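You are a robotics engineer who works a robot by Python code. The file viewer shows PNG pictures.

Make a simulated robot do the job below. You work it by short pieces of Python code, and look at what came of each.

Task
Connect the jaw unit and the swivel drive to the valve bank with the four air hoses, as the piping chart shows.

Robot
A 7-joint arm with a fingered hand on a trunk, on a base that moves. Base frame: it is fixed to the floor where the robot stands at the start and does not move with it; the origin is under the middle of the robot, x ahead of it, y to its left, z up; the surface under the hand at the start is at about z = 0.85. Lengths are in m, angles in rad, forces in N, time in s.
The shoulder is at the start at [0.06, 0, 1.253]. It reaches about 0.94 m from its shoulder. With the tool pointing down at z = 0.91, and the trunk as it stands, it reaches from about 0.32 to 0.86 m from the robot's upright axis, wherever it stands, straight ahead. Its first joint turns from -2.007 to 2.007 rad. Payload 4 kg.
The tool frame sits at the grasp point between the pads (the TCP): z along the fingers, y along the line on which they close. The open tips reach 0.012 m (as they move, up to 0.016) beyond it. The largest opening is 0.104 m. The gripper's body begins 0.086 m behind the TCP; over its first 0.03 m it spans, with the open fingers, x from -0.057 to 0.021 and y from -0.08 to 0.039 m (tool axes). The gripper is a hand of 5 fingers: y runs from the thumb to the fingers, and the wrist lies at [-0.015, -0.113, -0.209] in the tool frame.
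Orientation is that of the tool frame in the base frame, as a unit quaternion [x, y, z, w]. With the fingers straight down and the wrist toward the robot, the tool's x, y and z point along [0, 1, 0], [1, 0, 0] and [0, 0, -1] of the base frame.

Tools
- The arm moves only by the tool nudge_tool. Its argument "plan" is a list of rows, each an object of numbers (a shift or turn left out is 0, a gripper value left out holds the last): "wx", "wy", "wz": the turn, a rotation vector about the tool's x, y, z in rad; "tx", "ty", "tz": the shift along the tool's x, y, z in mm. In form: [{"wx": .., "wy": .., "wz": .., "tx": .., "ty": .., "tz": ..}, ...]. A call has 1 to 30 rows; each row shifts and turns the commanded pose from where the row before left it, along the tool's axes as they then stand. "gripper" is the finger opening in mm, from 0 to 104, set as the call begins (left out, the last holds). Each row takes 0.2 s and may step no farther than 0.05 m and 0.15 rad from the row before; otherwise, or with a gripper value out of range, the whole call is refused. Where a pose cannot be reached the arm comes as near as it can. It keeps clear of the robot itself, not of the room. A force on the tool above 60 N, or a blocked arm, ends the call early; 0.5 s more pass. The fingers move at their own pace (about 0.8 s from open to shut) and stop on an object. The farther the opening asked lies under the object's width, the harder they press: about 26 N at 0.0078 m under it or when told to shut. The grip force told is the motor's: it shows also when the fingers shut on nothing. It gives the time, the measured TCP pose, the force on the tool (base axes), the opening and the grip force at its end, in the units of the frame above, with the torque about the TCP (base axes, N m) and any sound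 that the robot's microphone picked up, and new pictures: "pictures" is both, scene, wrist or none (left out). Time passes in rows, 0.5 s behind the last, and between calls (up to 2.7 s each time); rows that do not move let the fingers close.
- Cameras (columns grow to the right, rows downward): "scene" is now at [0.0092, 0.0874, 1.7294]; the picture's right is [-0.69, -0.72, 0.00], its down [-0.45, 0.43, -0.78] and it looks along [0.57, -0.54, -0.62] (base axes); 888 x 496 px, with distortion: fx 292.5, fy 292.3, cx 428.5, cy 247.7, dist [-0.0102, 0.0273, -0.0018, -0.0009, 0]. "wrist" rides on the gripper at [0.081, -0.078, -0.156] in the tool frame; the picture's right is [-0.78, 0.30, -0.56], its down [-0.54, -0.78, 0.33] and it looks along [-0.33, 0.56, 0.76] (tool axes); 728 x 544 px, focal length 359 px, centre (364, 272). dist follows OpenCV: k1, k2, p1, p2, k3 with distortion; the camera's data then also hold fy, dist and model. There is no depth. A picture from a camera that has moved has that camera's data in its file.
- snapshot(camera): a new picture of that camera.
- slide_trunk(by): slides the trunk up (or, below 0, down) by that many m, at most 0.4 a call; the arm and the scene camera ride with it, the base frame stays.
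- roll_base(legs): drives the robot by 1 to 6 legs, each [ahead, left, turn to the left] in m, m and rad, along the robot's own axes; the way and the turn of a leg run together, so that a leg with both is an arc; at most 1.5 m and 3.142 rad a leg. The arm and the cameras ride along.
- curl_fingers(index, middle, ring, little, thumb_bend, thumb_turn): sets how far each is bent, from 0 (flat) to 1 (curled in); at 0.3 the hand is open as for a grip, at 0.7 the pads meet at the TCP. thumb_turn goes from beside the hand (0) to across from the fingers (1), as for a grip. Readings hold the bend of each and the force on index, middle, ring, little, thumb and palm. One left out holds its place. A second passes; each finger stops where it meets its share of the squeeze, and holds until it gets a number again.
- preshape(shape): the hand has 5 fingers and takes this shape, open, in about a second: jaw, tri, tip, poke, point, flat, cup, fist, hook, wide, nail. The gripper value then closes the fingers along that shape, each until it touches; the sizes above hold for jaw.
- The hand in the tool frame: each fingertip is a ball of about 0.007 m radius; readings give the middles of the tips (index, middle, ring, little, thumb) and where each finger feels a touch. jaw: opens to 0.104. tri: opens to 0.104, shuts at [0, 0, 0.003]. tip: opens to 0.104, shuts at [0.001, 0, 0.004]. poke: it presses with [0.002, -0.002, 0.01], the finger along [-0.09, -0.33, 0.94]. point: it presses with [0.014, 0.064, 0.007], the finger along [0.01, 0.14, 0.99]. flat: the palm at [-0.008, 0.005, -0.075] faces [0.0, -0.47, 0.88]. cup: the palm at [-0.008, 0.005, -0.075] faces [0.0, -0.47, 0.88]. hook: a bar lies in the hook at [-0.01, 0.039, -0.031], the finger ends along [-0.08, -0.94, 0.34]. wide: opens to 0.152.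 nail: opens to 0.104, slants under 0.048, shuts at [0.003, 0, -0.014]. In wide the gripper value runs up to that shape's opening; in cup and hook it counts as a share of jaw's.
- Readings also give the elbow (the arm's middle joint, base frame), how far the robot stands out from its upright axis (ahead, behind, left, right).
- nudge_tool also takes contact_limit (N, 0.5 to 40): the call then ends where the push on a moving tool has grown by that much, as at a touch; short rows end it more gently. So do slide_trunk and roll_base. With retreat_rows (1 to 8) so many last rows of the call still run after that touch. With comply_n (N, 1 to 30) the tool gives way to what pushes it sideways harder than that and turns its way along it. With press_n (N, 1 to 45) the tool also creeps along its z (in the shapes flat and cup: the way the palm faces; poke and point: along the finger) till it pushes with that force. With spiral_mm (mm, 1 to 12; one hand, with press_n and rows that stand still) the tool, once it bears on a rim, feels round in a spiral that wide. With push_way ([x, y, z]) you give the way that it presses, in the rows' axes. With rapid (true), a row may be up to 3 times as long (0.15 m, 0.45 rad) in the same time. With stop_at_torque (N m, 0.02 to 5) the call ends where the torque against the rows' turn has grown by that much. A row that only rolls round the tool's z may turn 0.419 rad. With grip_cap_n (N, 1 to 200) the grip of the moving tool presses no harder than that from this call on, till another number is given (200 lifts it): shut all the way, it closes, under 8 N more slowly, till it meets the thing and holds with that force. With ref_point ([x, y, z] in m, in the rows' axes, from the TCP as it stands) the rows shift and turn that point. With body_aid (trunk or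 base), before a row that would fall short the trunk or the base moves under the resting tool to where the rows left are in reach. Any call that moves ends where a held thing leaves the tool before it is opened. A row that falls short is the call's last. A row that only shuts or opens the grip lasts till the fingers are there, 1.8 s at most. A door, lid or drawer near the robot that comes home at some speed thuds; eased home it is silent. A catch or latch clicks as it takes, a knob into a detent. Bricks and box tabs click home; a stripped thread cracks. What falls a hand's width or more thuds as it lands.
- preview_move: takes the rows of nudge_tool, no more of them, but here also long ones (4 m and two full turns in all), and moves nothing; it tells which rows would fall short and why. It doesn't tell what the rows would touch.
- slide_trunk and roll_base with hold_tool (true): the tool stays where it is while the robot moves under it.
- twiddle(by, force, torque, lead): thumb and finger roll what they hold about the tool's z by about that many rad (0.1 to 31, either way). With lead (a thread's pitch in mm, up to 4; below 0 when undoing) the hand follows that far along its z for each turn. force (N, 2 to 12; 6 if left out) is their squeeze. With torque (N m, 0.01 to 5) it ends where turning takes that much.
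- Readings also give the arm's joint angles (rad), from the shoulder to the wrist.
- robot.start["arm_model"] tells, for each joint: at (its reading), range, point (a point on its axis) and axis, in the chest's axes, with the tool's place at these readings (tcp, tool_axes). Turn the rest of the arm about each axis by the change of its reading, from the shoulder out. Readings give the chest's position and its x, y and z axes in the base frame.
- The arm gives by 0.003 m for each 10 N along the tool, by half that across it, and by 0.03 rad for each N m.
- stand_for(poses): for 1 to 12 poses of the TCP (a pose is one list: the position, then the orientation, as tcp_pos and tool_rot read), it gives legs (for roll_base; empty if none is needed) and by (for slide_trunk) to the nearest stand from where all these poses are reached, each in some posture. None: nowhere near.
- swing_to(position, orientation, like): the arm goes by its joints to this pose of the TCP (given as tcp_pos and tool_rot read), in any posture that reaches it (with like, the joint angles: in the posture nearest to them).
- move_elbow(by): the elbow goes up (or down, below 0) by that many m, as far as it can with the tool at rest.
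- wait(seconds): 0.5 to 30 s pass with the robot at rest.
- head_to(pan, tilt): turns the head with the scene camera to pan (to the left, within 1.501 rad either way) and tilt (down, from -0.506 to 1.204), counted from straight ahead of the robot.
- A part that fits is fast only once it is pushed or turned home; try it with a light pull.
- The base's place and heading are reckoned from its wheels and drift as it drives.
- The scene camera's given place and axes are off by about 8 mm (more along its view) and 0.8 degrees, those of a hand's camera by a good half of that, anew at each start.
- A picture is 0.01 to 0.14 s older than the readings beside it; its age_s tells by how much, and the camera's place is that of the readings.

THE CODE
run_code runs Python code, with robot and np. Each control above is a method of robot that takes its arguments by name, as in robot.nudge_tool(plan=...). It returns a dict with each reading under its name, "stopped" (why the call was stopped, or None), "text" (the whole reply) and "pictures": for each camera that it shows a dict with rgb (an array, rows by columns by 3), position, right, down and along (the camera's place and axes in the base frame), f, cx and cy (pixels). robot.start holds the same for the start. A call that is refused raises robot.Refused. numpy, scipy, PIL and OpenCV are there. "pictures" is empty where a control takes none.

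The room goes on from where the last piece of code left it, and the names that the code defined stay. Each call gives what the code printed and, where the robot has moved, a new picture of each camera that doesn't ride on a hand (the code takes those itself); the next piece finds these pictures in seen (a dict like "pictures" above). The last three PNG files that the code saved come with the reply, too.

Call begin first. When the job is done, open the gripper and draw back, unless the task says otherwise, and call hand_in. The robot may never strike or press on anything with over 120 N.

Request:
begin()

```text
The code runs in /workdir/runs/start0.
t: 0.0
tcp_pos: [0.3352, -0.311, 1.2081]
tool_rot: [0.707, 0.707, 0.0, 0.0]
ft_force: [-0.6, 0.1, 0.3]
wrist_torque: [0.01, -0.02, -0.04]
gripper_width: 0.1038
grasp_force: 0.1
shape: jaw
bend: [0.3, 0.3, 0.3, 0.3, 0.3, 0.97]
finger forces: [0.0, 0.0, 0.1, 0.0, 0.0, 0.0]
fingertips: [[0.0061, 0.0582, 0.0026], [-0.011, 0.0589, 0.0045], [-0.0279, 0.0597, 0.0003], [-0.0436, 0.0574, -0.0185], [-0.0006, -0.0584, 0.002]]
joint angles: [1.138, 0.18, 0.03, 1.929, 0.771, 0.874, -1.574]
elbow: [0.0875, -0.0574, 1.594]
trunk travel left (down, up): [-0.833, 0.157]
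robot x, y, heading: [-0.0017, -0.0024, 0.002]
stands out: [0.411, 0.276, 0.276, 0.373]
chest position: [0.0009, -0.0002, 1.253]
chest axes: [[1.0, 0.0, -0.0005], [0.0, 1.0, 0.0003], [0.0005, -0.0003, 1.0]]
head pan, tilt: [-0.759, 0.668]
at 0 s; pictures: scene
```

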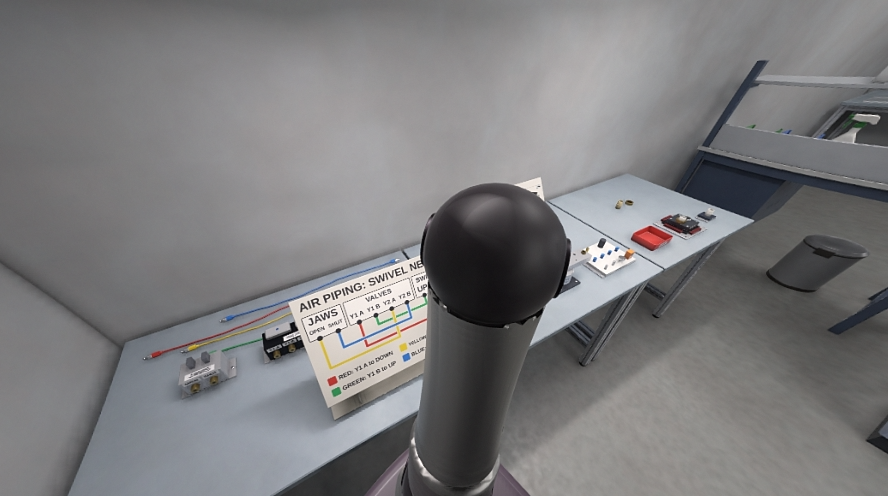

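```python
from PIL import Image
import cv2
print({k:v for k,v in robot.start.items() if k not in('pictures','text')})
for c,p in robot.start['pictures'].items():
    print(c,{k:v for k,v in p.items() if k!='rgb'})
r=robot.snapshot(camera='wrist')
print(r['text'])
p=r['pictures']['wrist']
print({k:v for k,v in p.items() if k!='rgb'})
Image.fromarray(p['rgb']).save('w.png')
im=Image.fromarray(robot.start['pictures']['scene']['rgb']).crop((120,220,460,440)).resize((1360,880),Image.LANCZOS);im.save('s.png')
```

```text
{'stopped': None, 't': 0.0, 'tcp_pos': [0.3352, -0.311, 1.2081], 'tool_rot': [0.707, 0.707, 0.0, 0.0], 'ft_force': [-0.6, 0.1, 0.3], 'wrist_torque': [0.01, -0.02, -0.04], 'gripper_width': 0.1038, 'grasp_force': 0.1, 'shape': 'jaw', 'bend': [0.3, 0.3, 0.3, 0.3, 0.3, 0.97], 'finger forces': [0.0, 0.0, 0.1, 0.0, 0.0, 0.0], 'fingertips': [[0.0061, 0.0582, 0.0026], [-0.011, 0.0589, 0.0045], [-0.0279, 0.0597, 0.0003], [-0.0436, 0.0574, -0.0185], [-0.0006, -0.0584, 0.002]], 'joint angles': [1.138, 0.18, 0.03, 1.929, 0.771, 0.874, -1.574], 'elbow': [0.0875, -0.0574, 1.594], 'trunk travel left (down, up)': [-0.833, 0.157], 'robot x, y, heading': [-0.0017, -0.0024, 0.002], 'stands out': [0.411, 0.276, 0.276, 0.373], 'chest position': [0.0009, -0.0002, 1.253], 'chest axes': [[1.0, 0.0, -0.0005], [0.0, 1.0, 0.0003], [0.0005, -0.0003, 1.0]], 'head pan, tilt': [-0.759, 0.668], 'arm_model': {'at': [1.13761, 0.17959, 0.02915, 1.92929, 0.77126, 0.87424, -1.57376], 'range': [[-1.95477, 1.95477], [-0.31416, 2.70526], [-2.56563, 2.56563], [0.03491, 2.6529], [-2.86234, 2.86234], [-2.00713, 2.00713], [-3.00197, 3.00197]], 'point': [[0.0594, 0.0003, -0.0999], [0.0594, 0.0003, 0.0001], [0.0672, -0.0167, 0.1035], [0.0855, -0.0563, 0.3445], [0.1286, -0.1423, 0.2872], [0.2203, -0.325,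 0.1653], [0.2625, -0.3251, 0.1095]], 'axis': [[0.0005, -0.0003, -1.0], [0.9076, 0.4198, 0.0003], [0.0745, -0.1619, 0.984], [0.8952, 0.4456, 0.0055], [0.3853, -0.7677, -0.512], [0.798, -0.0014, 0.6027], [0.6027, -0.0011, -0.798]], 'slides': [False, False, False, False, False, False, False], 'tcp': [0.334, -0.3103, -0.0438], 'tool_axes': [[-0.0006, 1.0, -0.0018], [1.0, 0.0006, 0.001], [0.0011, -0.0018, -1.0]]}}
scene {'position': array([0.0092, 0.0874, 1.7294]), 'right': array([-6.888e-01, -7.249e-01,  2.000e-04]), 'down': array([-0.4499,  0.4273, -0.7842]), 'along': array([ 0.5685, -0.5403, -0.6205]), 'f': 292.5, 'cx': 428.5, 'cy': 247.7, 'fy': 292.3, 'dist': array([-0.0102,  0.0273, -0.0018, -0.0009,  0.    ]), 'model': 'radial', 'age_s': 0.048}
wrist {'position': array([ 0.2579, -0.2301,  1.3651]), 'right': array([ 0.2952, -0.7763,  0.557 ]), 'down': array([-0.777 , -0.5343, -0.3327]), 'along': array([ 0.5559, -0.3346, -0.7609]), 'f': 358.8, 'cx': 364.0, 'cy': 272.0, 'age_s': 0.05}
taken
{'position': array([ 0.2579, -0.2301,  1.3651]), 'right': array([ 0.2952, -0.7763,  0.557 ]), 'down': array([-0.777 , -0.5343, -0.3327]), 'along': array([ 0.5559, -0.3346, -0.7609]), 'f': 358.8, 'cx': 364.0, 'cy': 272.0, 'age_s': 0.05}
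at 0 s; pictures: w.png, s.png
```

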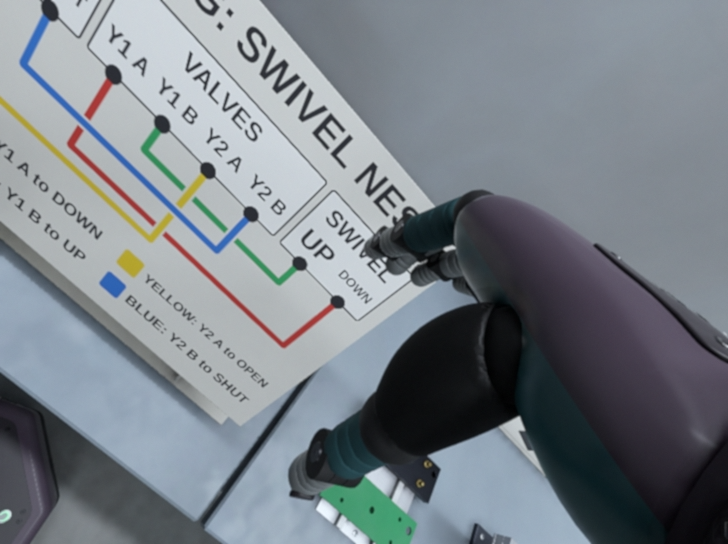

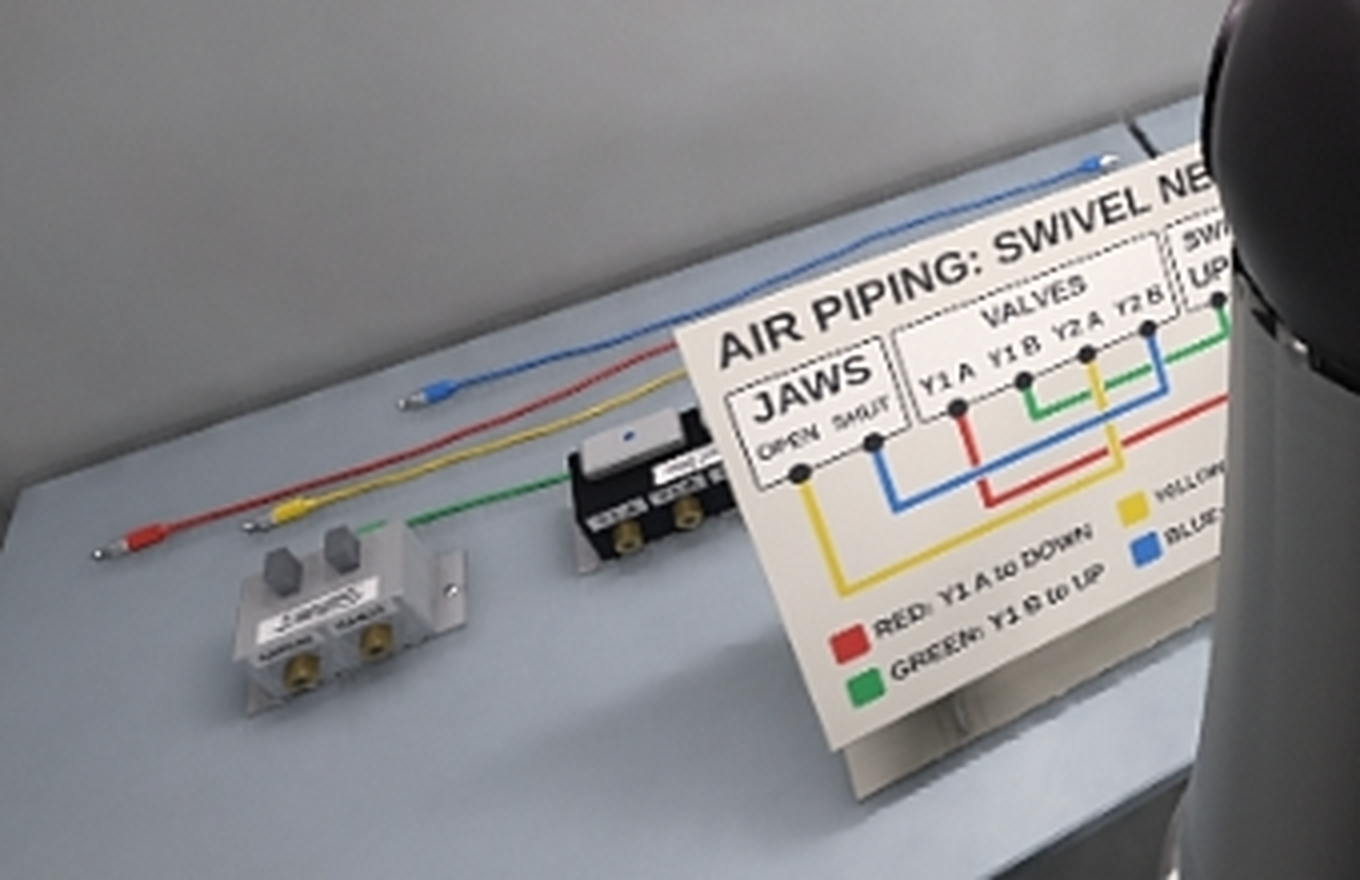

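```python
r=robot.head_to(pan=0.0,tilt=0.9)
print(r['text'])
p=r['pictures']['scene']
print({k:v for k,v in p.items() if k!='rgb'})
S0=p
Image.fromarray(p['rgb']).resize((1776,992),Image.LANCZOS).save('s.png')
```

```text
t: 1.5
tcp_pos: [0.3351, -0.3106, 1.2078]
tool_rot: [0.707, 0.707, 0.0, 0.0]
ft_force: [-0.5, -0.7, -0.2]
wrist_torque: [0.02, 0.02, -0.02]
gripper_width: 0.1038
grasp_force: 0.1
shape: jaw
bend: [0.3, 0.3, 0.3, 0.3, 0.3, 0.97]
finger forces: [0.1, 0.0, 0.0, 0.1, 0.0, 0.1]
fingertips: [[0.0061, 0.0582, 0.0026], [-0.011, 0.0589, 0.0045], [-0.0279, 0.0597, 0.0003], [-0.0436, 0.0574, -0.0185], [-0.0006, -0.0584, 0.002]]
joint angles: [1.138, 0.18, 0.03, 1.93, 0.771, 0.873, -1.574]
elbow: [0.0875, -0.0574, 1.594]
trunk travel left (down, up): [-0.833, 0.157]
robot x, y, heading: [-0.0017, -0.0024, 0.002]
stands out: [0.411, 0.276, 0.276, 0.373]
chest position: [0.0009, -0.0002, 1.253]
chest axes: [[1.0, 0.0, -0.0005], [0.0, 1.0, 0.0002], [0.0005, -0.0002, 1.0]]
head pan, tilt: [0.0, 0.901]
{'position': array([0.0228, 0.1525, 1.7088]), 'right': array([ 7.e-04, -1.e+00, -2.e-04]), 'down': array([-7.843e-01, -4.000e-04, -6.203e-01]), 'along': array([ 6.203e-01,  6.000e-04, -7.843e-01]), 'f': 292.5, 'cx': 428.5, 'cy': 247.7, 'fy': 292.3, 'dist': array([-0.0102,  0.0273, -0.0018, -0.0009,  0.    ]), 'model': 'radial', 'age_s': 0.02}
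at 2 s; pictures: scene, s.png
```

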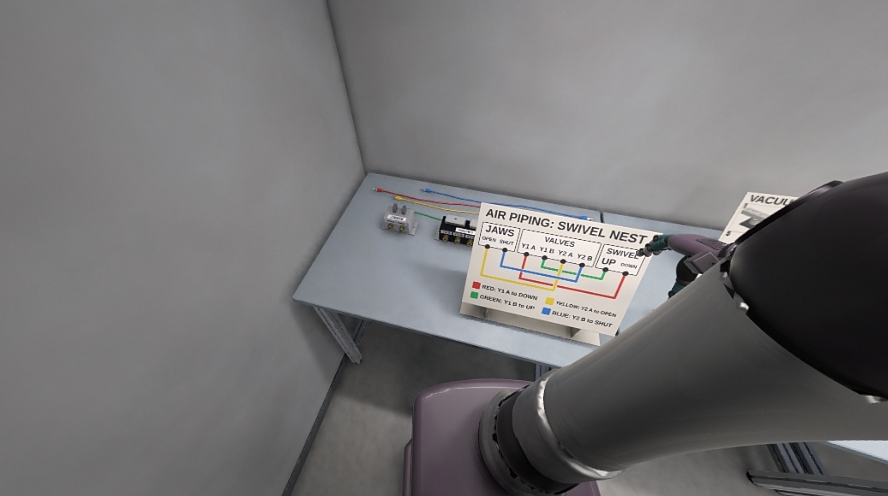

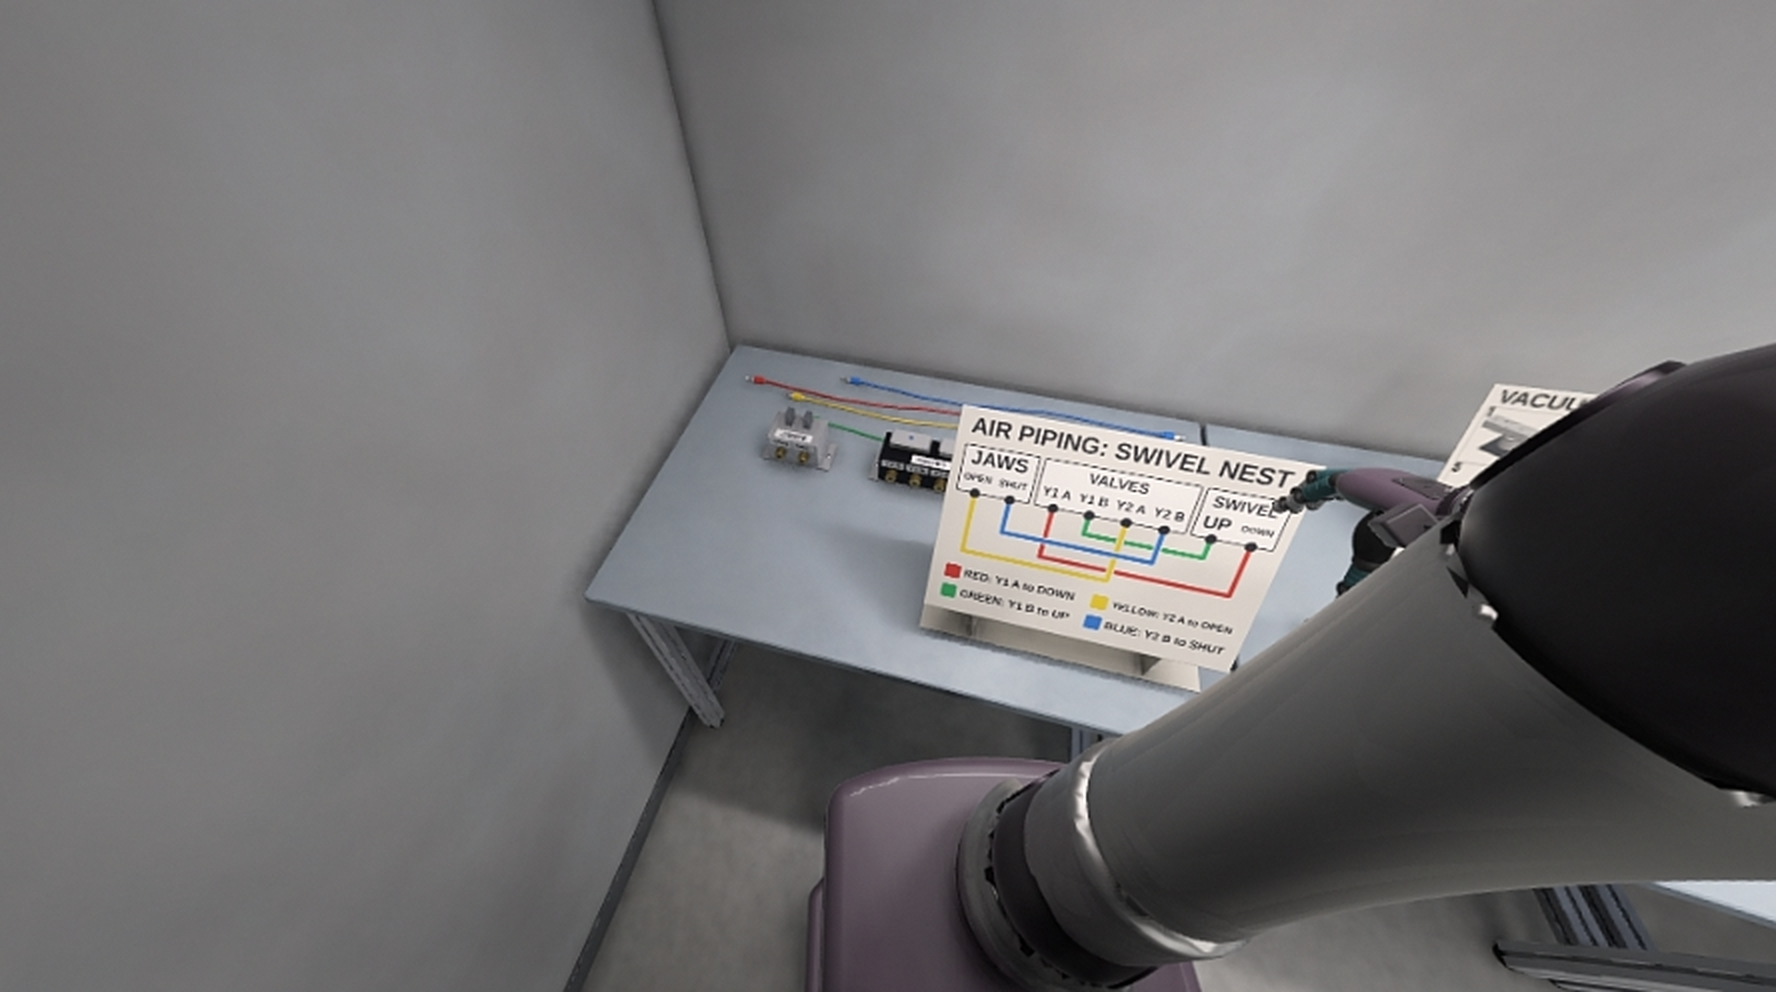

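```python
from scipy.spatial.transform import Rotation as Rot
def ray(p,u,v):
    if 'dist' in p and p['dist'] is not None:
        K=np.array([[p['f'],0,p['cx']],[0,p.get('fy',p['f']),p['cy']],[0,0,1.]])
        x,y=cv2.undistortPoints(np.array([[[u,v]]],float),K,np.array(p['dist'],float))[0,0]
    else:
        x=(u-p['cx'])/p['f'];y=(v-p['cy'])/p['f']
    d=np.array(p['along'])+x*np.array(p['right'])+y*np.array(p['down'])
    return np.array(p['position']),d/np.linalg.norm(d)
def onz(p,u,v,z=0.85):
    o,d=ray(p,u,v);return o+d*(z-o[2])/d[2]
def proj(p,X):
    X=np.array(X,float)-p['position']
    c=np.array([X@p['right'],X@p['down'],X@p['along']])
    x,y=c[0]/c[2],c[1]/c[2]
    if 'dist' in p:
        k1,k2,p1,p2,k3=p['dist'];r2=x*x+y*y
        s=1+k1*r2+k2*r2**2+k3*r2**3
        x,y=x*s+2*p1*x*y+p2*(r2+2*x*x),y*s+p1*(r2+2*y*y)+2*p2*x*y
    return np.array([p['cx']+p['f']*x,p['cy']+p.get('fy',p['f'])*y])
def tri(obs):
    A=np.zeros((3,3));b=np.zeros(3)
    for p,u,v in obs:
        o,d=ray(p,u,v);M=np.eye(3)-np.outer(d,d);A+=M;b+=M@o
    X=np.linalg.solve(A,b)
    return X,[np.round(proj(p,X)-[u,v],1) for p,u,v in obs]
np.set_printoptions(precision=4,suppress=True)
for n,(u,v) in dict(tFL=(586,597),tBL=(736,346),tBR=(1200,424),tF=(1070,722),redL=(755,380),blueL=(850,381),blueR=(1170,436),yelL=(795,397),jawFL=(762,460),jawFR=(830,470),valFL=(868,482),chFL=(922,630),chFR=(1200,690)).items():
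    print(n,onz(S0,u/2,v/2))
SA=robot.start['pictures']['scene'];W0=p0=None
r=robot.snapshot(camera='wrist');W0=r['pictures']['wrist']
print(tri([(S0,1250/2,547/2),(W0,337,302)]))
print(tri([(S0,1010/2,500/2),(W0,50,10),(SA,120+874/4,220+442/4)]))
print(tri([(S0,1230/2,670/2),(W0,240,425)]))
print(tri([(S0,1327/2,467/2),(W0,450,255)]))
```

```text
tFL [0.4879 0.5989 0.85  ]
tBL [1.1483 0.437  0.85  ]
tBR [ 0.8902 -0.5578  0.85  ]
tF [ 0.2868 -0.153   0.85  ]
redL [1.0281 0.3794 0.85  ]
blueL [1.0249 0.1688 0.85  ]
blueR [ 0.8559 -0.4846  0.85  ]
yelL [0.9727 0.2871 0.85  ]
jawFL [0.7906 0.3399 0.85  ]
jawFR [0.7648 0.2055 0.85  ]
valFL [0.7346 0.1322 0.85  ]
chFL [0.4297 0.0499 0.85  ]
chFR [ 0.3334 -0.3558  0.85  ]
(array([ 0.4115, -0.3298,  1.105 ]), [array([0.9, 2.6]), array([ 2.6, -6.8])])
(array([ 0.4782, -0.0477,  1.1183]), [array([2.1, 1.3]), array([ 6.7, -6.6]), array([-1.6,  2.6])])
(array([ 0.3054, -0.3276,  0.9849]), [array([2.5, 2. ]), array([-1. , -7.1])])
(array([ 0.4596, -0.3809,  1.1924]), [array([-3.4,  4.3]), array([13. , -5.9])])
at 2 s; pictures: none, as the robot has not moved
```

```python
LAST={}
def rd(r,full=False):
    global LAST
    LAST=r
    s=f"t={r['t']} pos={np.array(r['tcp_pos'])} rot={np.array(r['tool_rot'])} F={r['ft_force']} T={r['wrist_torque']} w={r['gripper_width']} g={r['grasp_force']} stopped={r['stopped']}"
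    print(r['text'] if full else s)
    return r
def cur():
    return np.array(LAST['tcp_pos']),Rot.from_quat(LAST['tool_rot'])
def rows_between(p0,R0,p1,R1,step=0.04,rstep=0.12,n=None):
    dR=(R0.inv()*R1).as_rotvec();d=np.array(p1)-p0
    if n is None: n=max(1,int(np.ceil(max(np.linalg.norm(d)/step,np.linalg.norm(dR)/rstep))))
    rows=[]
    for i in range(n):
        Ri=R0*Rot.from_rotvec(dR*i/n)
        t=Ri.inv().apply(d/n)*1000;w=dR/n
        rows.append(dict(tx=float(t[0]),ty=float(t[1]),tz=float(t[2]),wx=float(w[0]),wy=float(w[1]),wz=float(w[2])))
    return rows
def save(p,name,scale=1,crop=None):
    im=Image.fromarray(p['rgb'])
    if crop: im=im.crop(crop)
    if scale!=1: im=im.resize((int(im.width*scale),int(im.height*scale)),Image.LANCZOS)
    im.save(name)
r=rd(robot.slide_trunk(by=0.15),True)
r=robot.snapshot(camera='scene');S1=r['pictures']['scene'];save(S1,'s.png',3,(270,130,720,380))
r=robot.snapshot(camera='wrist');W1=r['pictures']['wrist'];save(W1,'w.png')
```

```text
t: 4.0
tcp_pos: [0.3352, -0.3112, 1.3581]
tool_rot: [0.707, 0.707, 0.0, -0.001]
ft_force: [0.3, -0.9, -0.9]
wrist_torque: [-0.01, 0.01, 0.0]
gripper_width: 0.1038
grasp_force: 0.0
shape: jaw
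bend: [0.3, 0.3, 0.3, 0.3, 0.3, 0.97]
finger forces: [0.0, 0.0, 0.0, 0.1, 0.0, 0.1]
fingertips: [[0.0061, 0.0582, 0.0026], [-0.011, 0.0589, 0.0045], [-0.0279, 0.0597, 0.0003], [-0.0436, 0.0574, -0.0185], [-0.0006, -0.0584, 0.002]]
joint angles: [1.141, 0.178, 0.035, 1.925, 0.766, 0.878, -1.566]
elbow: [0.0868, -0.0577, 1.7437]
trunk travel left (down, up): [-0.983, 0.007]
robot x, y, heading: [-0.0017, -0.0024, 0.002]
stands out: [0.412, 0.276, 0.276, 0.373]
chest position: [0.0008, -0.0007, 1.3993]
chest axes: [[1.0, 0.0, -0.0005], [0.0, 1.0, 0.0002], [0.0005, -0.0002, 1.0]]
head pan, tilt: [0.0, 0.901]
at 4 s; pictures: scene, s.png, w.png
```

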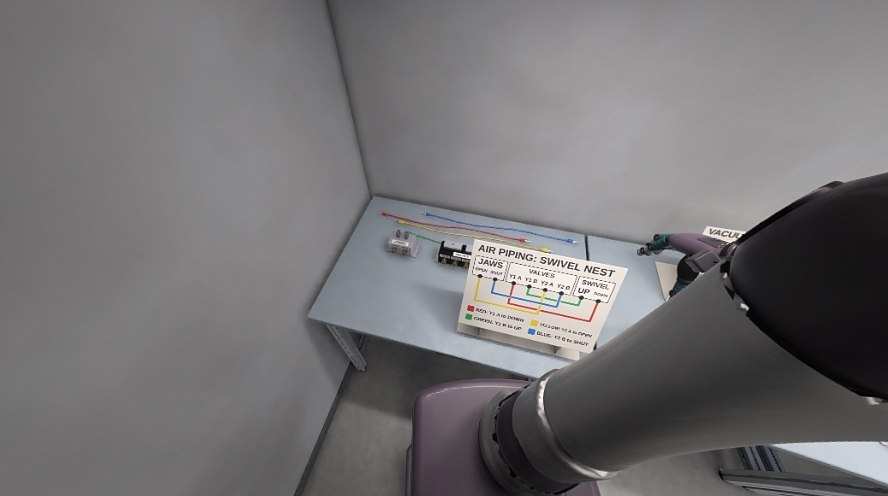

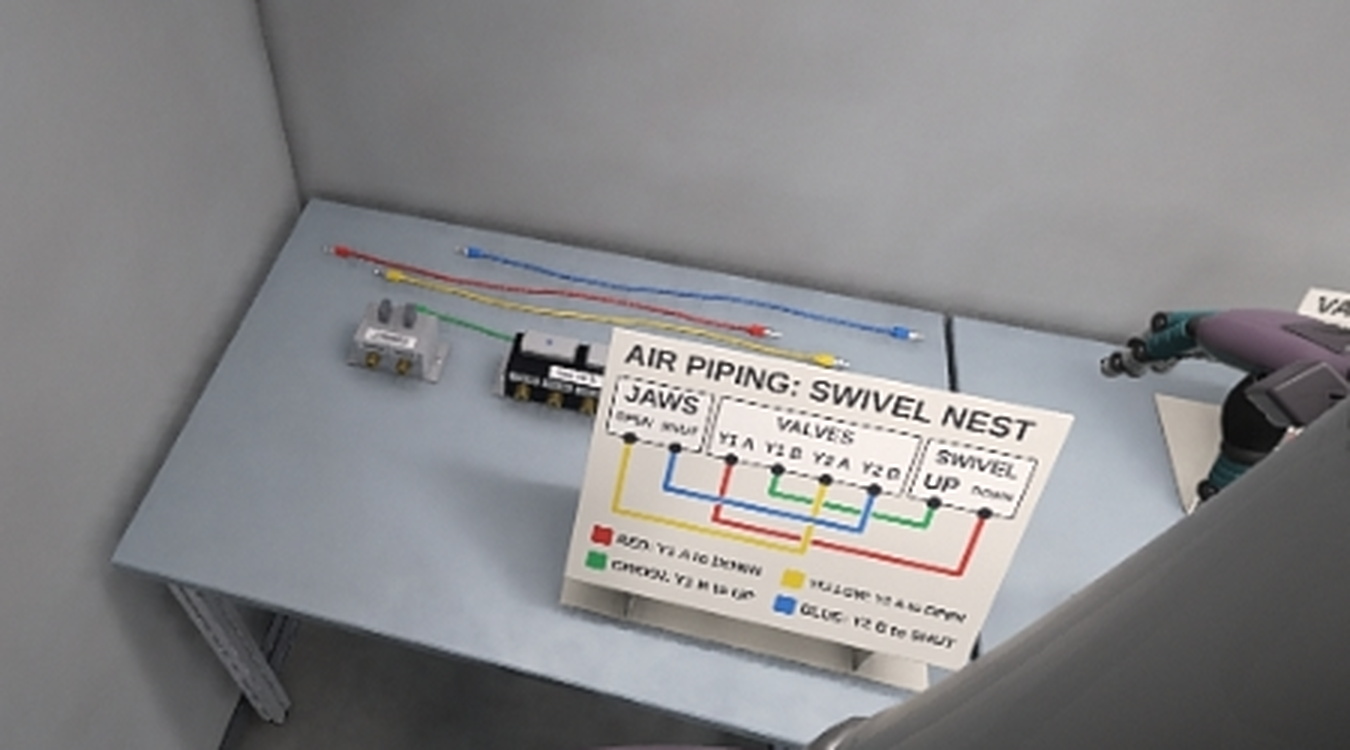

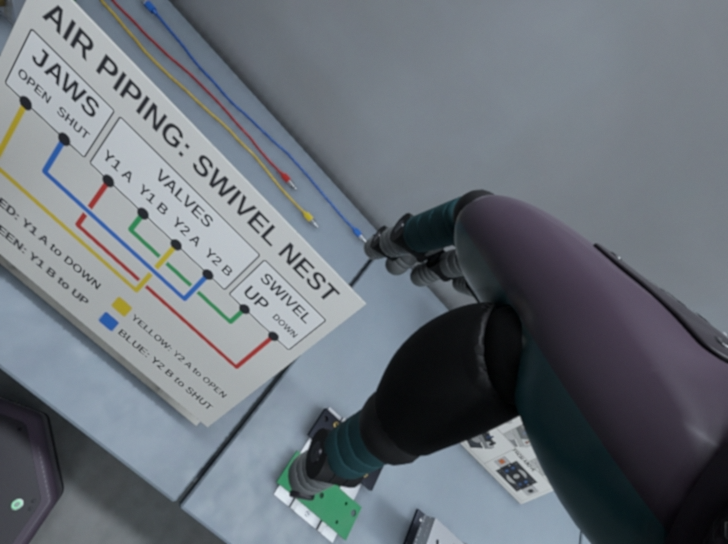

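```python
def s1(u,v): return (S1,270+u/3,130+v/3)
print('TR',tri([s1(1073,415),(W1,366,304),(S0,1327/2,467/2)]))
print('TL',tri([s1(612,328),(S0,963/2,405/2),(SA,120+675/4,220+328/4)]))
print('BR',tri([s1(965,668),(W1,209,427),(W0,240,425),(S0,615,335)]))
print('BL',tri([s1(566,577),(S0,924/2,602/2),(SA,120+833/4,220+750/4)]))
print('DOWN',tri([(W1,273,336),(W0,337,302)]))
print('yelR',tri([(W1,308,216),s1(826,359)]))
print('redR',tri([(W1,286,178),s1(757,330)]))
print('tableFR',tri([(W1,181,503),(W0,203,522)]))
ang=np.radians(-14.5)
EX=np.array([np.cos(ang),np.sin(ang),0]);EY=np.array([-np.sin(ang),np.cos(ang),0]);EZ=np.array([0,0,1.])
def Rdown(xdir):
    x=np.array(xdir,float);x/=np.linalg.norm(x);z=-EZ;y=np.cross(z,x)
    return Rot.from_matrix(np.c_[x,y,z])
p0,R0=cur()
for P in ([0.6,0.0,1.36],[0.6,0.1,1.33]):
    pl=rows_between(p0,R0,P,Rdown(EY))
    print(robot.preview_move(plan=pl)['text'])
```

```text
TR (array([ 0.4589, -0.3813,  1.2052]), [array([0.8, 2.4]), array([ 2.6, -7.6]), array([0.5, 0.9])])
TL (array([0.6041, 0.0091, 1.1673]), [array([ 1.2, -0.8]), array([0.6, 0.5]), array([-1.9,  1.5])])
BR (array([ 0.3063, -0.3298,  0.9866]), [array([1.1, 2.9]), array([-2.1, -6.5]), array([ 2. , -7.2]), array([3.6, 1.4])])
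BL (array([0.4638, 0.0439, 0.8731]), [array([ 0.3, -0.9]), array([0.8, 0.9]), array([-1.1,  1. ])])
DOWN (array([ 0.4016, -0.3281,  1.1098]), [array([0. , 0.1]), array([-0., -0.])])
yelR (array([ 0.7637, -0.3334,  0.8904]), [array([ 2.7, -3.6]), array([-0.1,  2.4])])
redR (array([ 0.826 , -0.2521,  0.8783]), [array([ 2.9, -3.5]), array([-0.2,  2.3])])
tableFR (array([ 0.2064, -0.3839,  0.8297]), [array([ 0.2, -0.2]), array([-0.2,  0.3])])
every row is in reach
fingertips at the last pose, as now bent (base frame): [[0.657, -0.008, 1.358], [0.654, -0.025, 1.357], [0.649, -0.041, 1.361], [0.644, -0.055, 1.38], [0.542, 0.015, 1.358]]
every row is in reach
fingertips at the last pose, as now bent (base frame): [[0.657, 0.092, 1.326], [0.654, 0.075, 1.326], [0.65, 0.059, 1.33], [0.644, 0.045, 1.349], [0.542, 0.115, 1.327]]
at 4 s; pictures: scene
```

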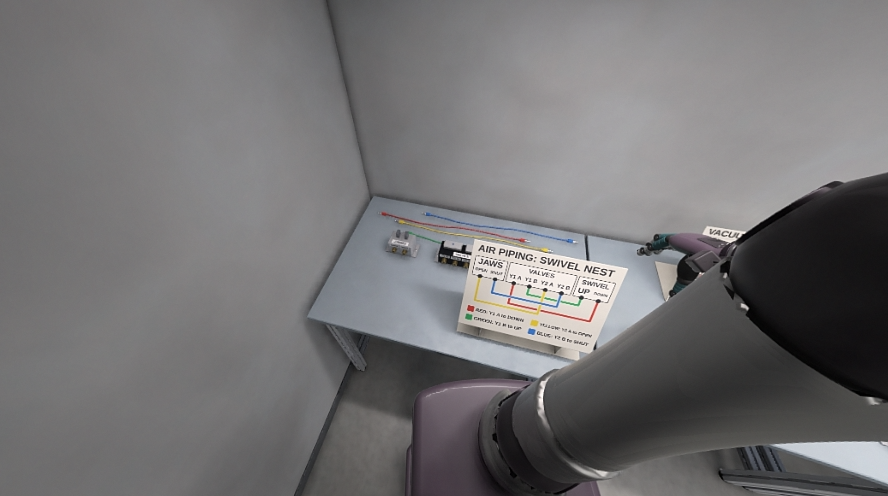

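```python
def goto(P,R=None,step=0.04,rstep=0.12,pics=None,quiet=False,**kw):
    p0,R0=cur()
    if R is None:R=R0
    rows=rows_between(p0,R0,P,R,step,rstep)
    r=None
    while rows:
        ch=rows[:30];rows=rows[30:]
        a=dict(kw)
        if not rows and pics:a['pictures']=pics
        r=robot.nudge_tool(plan=ch,**a)
        global LAST;LAST=r
        if r['stopped']:break
    if not quiet or r['stopped']: rd(r)
    return r
WS=[]
def wshot(name=None,scale=1.5):
    r=robot.snapshot(camera='wrist');p=r['pictures']['wrist'];p=dict(p)
    p['tcp'],p['R']=cur();WS.append(p)
    if name:save(p,name,scale)
    print('wrist shot',len(WS)-1)
    return p
r=goto([0.66,0.1,1.35],Rdown(EY))
print(r['joint angles'],r['elbow'])
W2=wshot('w.png',2)
```

```text
t=7.3 pos=[0.6591 0.1029 1.3469] rot=[ 0.79   0.613 -0.002  0.002] F=[-0.1, -0.3, 0.3] T=[0.03, 0.01, -0.04] w=0.1038 g=0.1 stopped=None
[-0.274, 0.534, -0.054, 1.463, -0.471, 0.614, 0.803] [0.2335, 0.0487, 1.7034]
wrist shot 0
at 7 s; pictures: scene, w.png
```

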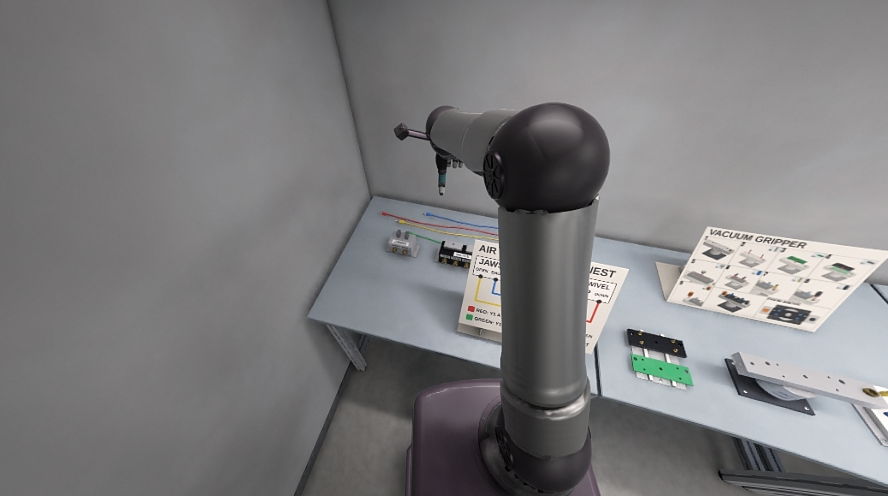

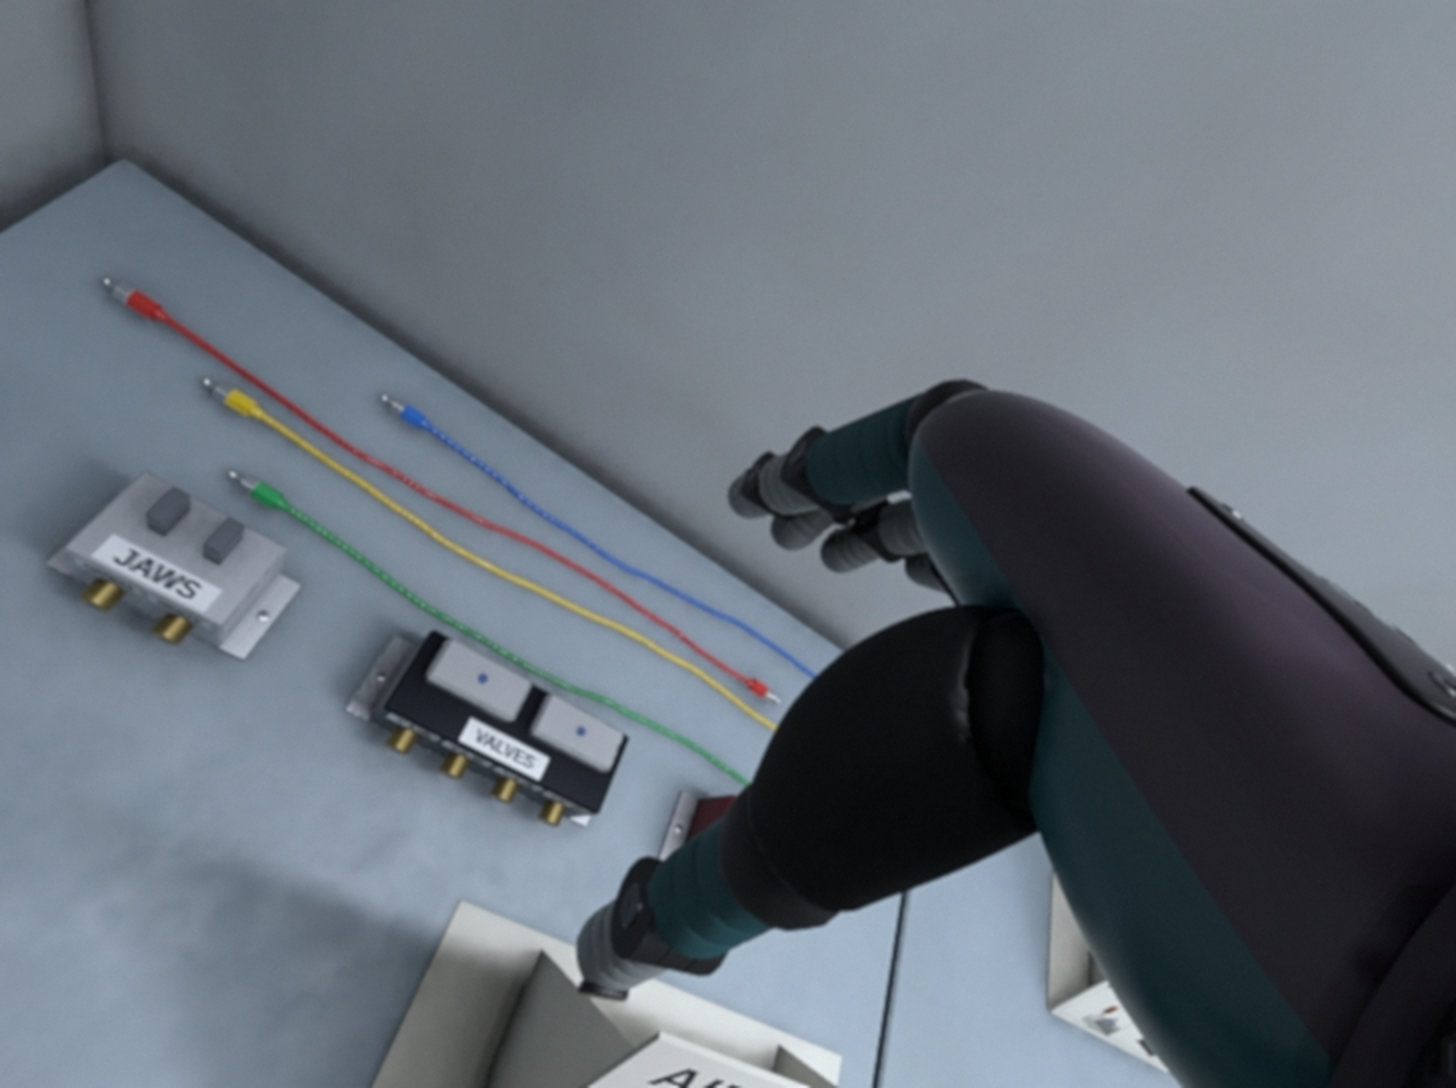

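```python
r=goto([0.66,-0.15,1.35],Rdown(EY))
W3=wshot('w.png',2)
r=goto([0.62,-0.32,1.35],Rdown(EY))
W4=wshot('w2.png',2)
```

```text
t=9.9 pos=[ 0.659  -0.1521  1.3519] rot=[0.791 0.612 0.    0.002] F=[0.4, 0.1, -0.4] T=[0.01, 0.01, 0.02] w=0.1038 g=0.1 stopped=None
wrist shot 1
t=11.6 pos=[ 0.6193 -0.3218  1.3491] rot=[ 0.791  0.612  0.003 -0.002] F=[1.1, -0.7, 0.0] T=[-0.01, 0.02, -0.03] w=0.1038 g=0.0 stopped=None
wrist shot 2
at 12 s; pictures: scene, w.png, w2.png
```

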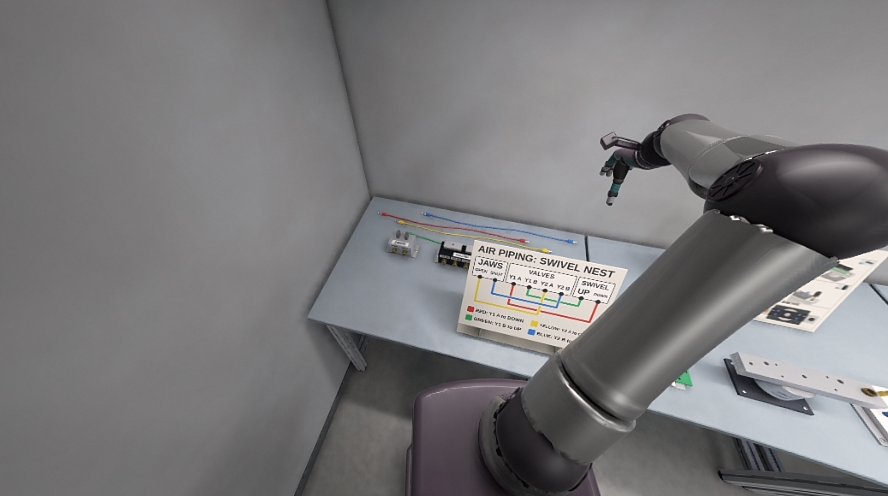

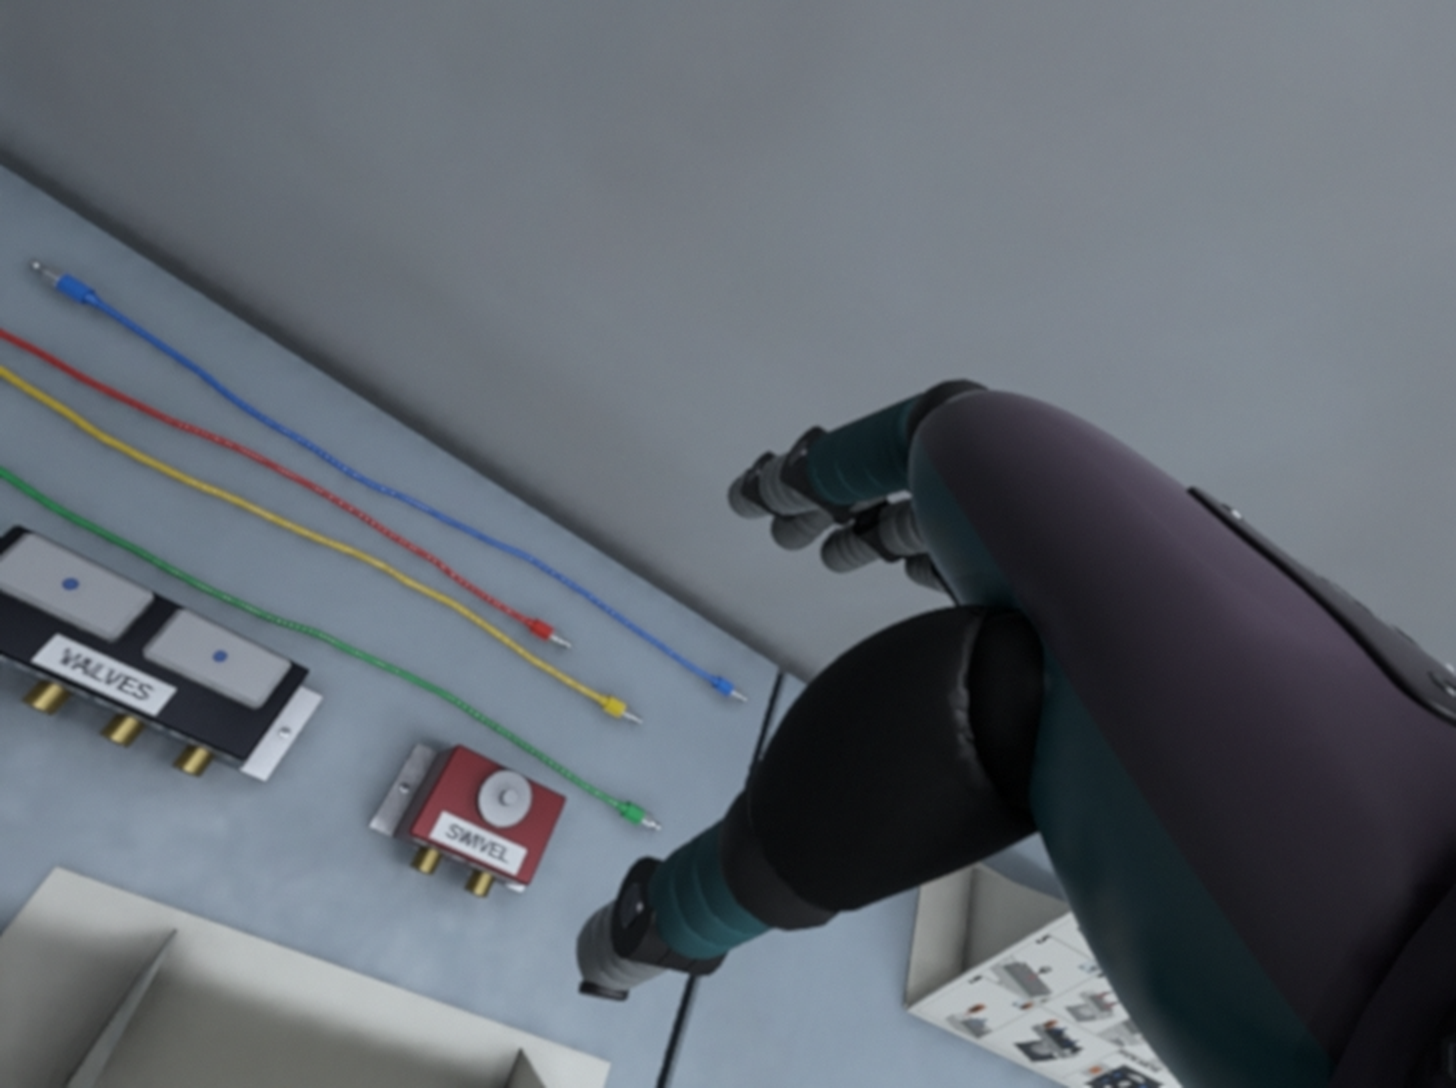

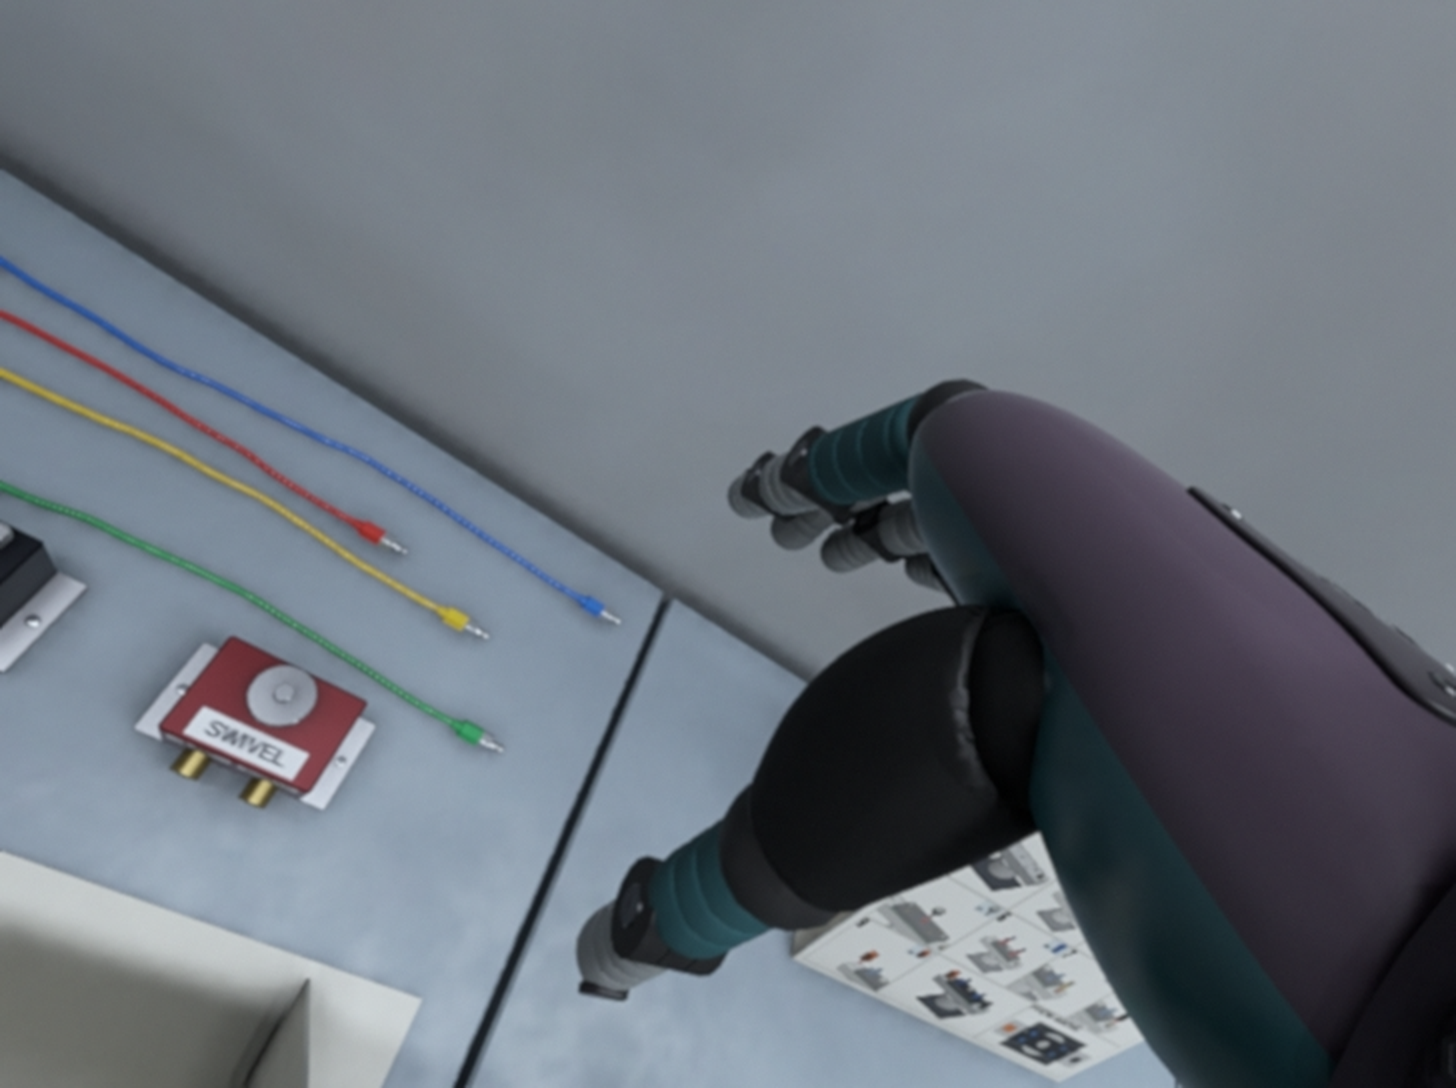

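```python
RT=np.array([EX,EY,EZ])
def T(X): return RT@np.array(X)
def B(x,y=None,z=None):
    if y is None: return RT.T@np.array(x,float)
    return RT.T@np.array([x,y,z],float)
def h(p,u,v,s=2): return (p,(u+0.5)/s-0.5,(v+0.5)/s-0.5)
pts={
'blueL':[h(W2,413,415),h(W3,73,288)],
'redR':[h(W2,758,688),h(W3,541,629),h(W4,371,531)],
'yelR':[h(W3,614,707),h(W4,454,619)],
'blueR':[h(W3,722,686),h(W4,594,606)],
'grnR':[h(W3,634,813),h(W4,470,732)],
'v_dot1':[h(W2,483,679),h(W3,70,584)],
'v_dot2':[h(W2,581,731),h(W3,220,657)],
'vf2':[h(W2,452,774),h(W3,38,708)],
'vf3':[h(W2,502,798),h(W3,116,740)],
'vf4':[h(W2,549,820),h(W3,188,771)],
'sw_screwL':[h(W2,679,829),h(W3,405,787),h(W4,182,689)],
'sw_hub':[h(W3,507,796),h(W4,286,692)],
'sf1':[h(W3,423,870),h(W4,184,774)],
'sf2':[h(W3,476,892),h(W4,254,802)],
'v_screwR':[h(W3,284,732),h(W4,34,622)],
'chartbase_BL':[h(W2,463,902),h(W3,57,868)],
'chartbase_BR':[h(W2,841,1057),h(W3,610,1063),h(W4,420,998)],
'rib1':[h(W2,542,952),h(W3,176,929)],
'rib2':[h(W2,780,1047),h(W3,521,1049),h(W4,308,980)],
}
for k,o in pts.items():
    X,e=tri(o);print(k,T(X),e)
print('chartTL',T(onz(W2,660/2,1035/2,1.2)),T([0.4589,-0.3813,1.205]))
for k,(u,v) in dict(redL=(143,305),yelL=(241,403),grnL=(266,494),corner=(124,158),jawscrew=(263,615)).items(): print(k,T(onz(W2,u/2,v/2,0.855)))
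for k,(u,v) in dict(j1=(97,603),j2=(168,638),v1=(398,748)).items(): print(k,T(onz(W2,u/2,v/2,0.875)))
```

```text
blueL [0.9133 0.4115 0.8721] [array([-0. ,  0.2]), array([ 0.1, -0.3])]
redR [ 0.8639 -0.0329  0.867 ] [array([0.2, 0.1]), array([-0.5, -0. ]), array([ 0.4, -0.1])]
yelR [ 0.8288 -0.1292  0.8747] [array([-0.2,  0.5]), array([ 0.2, -0.5])]
blueR [ 0.9146 -0.2404  0.8591] [array([0., 0.]), array([-0. , -0.1])]
grnR [ 0.7505 -0.1879  0.8743] [array([-0.2,  0.5]), array([ 0.2, -0.5])]
v_dot1 [0.7064 0.2502 0.9454] [array([0. , 0.1]), array([ 0.1, -0.1])]
v_dot2 [0.7068 0.1601 0.9427] [array([-0.1,  0.4]), array([ 0.3, -0.5])]
vf2 [0.6439 0.2274 0.8984] [array([-0.1,  0.6]), array([ 0.4, -0.7])]
vf3 [0.6442 0.1824 0.896 ] [array([-0.1,  0.5]), array([ 0.3, -0.6])]
vf4 [0.6445 0.1374 0.893 ] [array([-0.1,  0.8]), array([ 0.5, -1. ])]
sw_screwL [0.6919 0.0048 0.8668] [array([0.2, 0.4]), array([-0.8,  0.3]), array([ 0.9, -0.8])]
sw_hub [ 0.7052 -0.0549  0.9394] [array([-0.1,  0.2]), array([ 0.1, -0.2])]
sf1 [ 0.6413 -0.032   0.902 ] [array([-0.3,  0.7]), array([ 0.4, -0.7])]
sf2 [ 0.6421 -0.0774  0.8956] [array([-0.2,  0.5]), array([ 0.3, -0.5])]
v_screwR [0.6919 0.1017 0.8651] [array([-0.4,  0.6]), array([ 0.5, -0.7])]
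chartbase_BL [0.5698 0.1658 0.8647] [array([-0. ,  0.3]), array([ 0.3, -0.3])]
chartbase_BR [ 0.5694 -0.2513  0.8611] [array([0.3, 0.7]), array([-0.7, -0.2]), array([ 0.7, -0.7])]
rib1 [0.5594 0.0868 0.8616] [array([ 0.1, -0.3]), array([-0.1,  0.4])]
rib2 [ 0.5585 -0.1727  0.8629] [array([0.2, 0.4]), array([-0.5,  0.5]), array([ 0.7, -1. ])]
chartTL [0.5351 0.1622 1.2   ] [ 0.5398 -0.2543  1.205 ]
redL [0.8721 0.6214 0.855 ]
yelL [0.8424 0.5218 0.855 ]
grnL [0.7842 0.4621 0.855 ]
corner [0.9819 0.7153 0.855 ]
jawscrew [0.6977 0.4074 0.855 ]
j1 [0.6503 0.4918 0.875 ]
j2 [0.6496 0.4445 0.875 ]
v1 [0.649  0.2696 0.875 ]
at 12 s; pictures: none, as the robot has not moved
```

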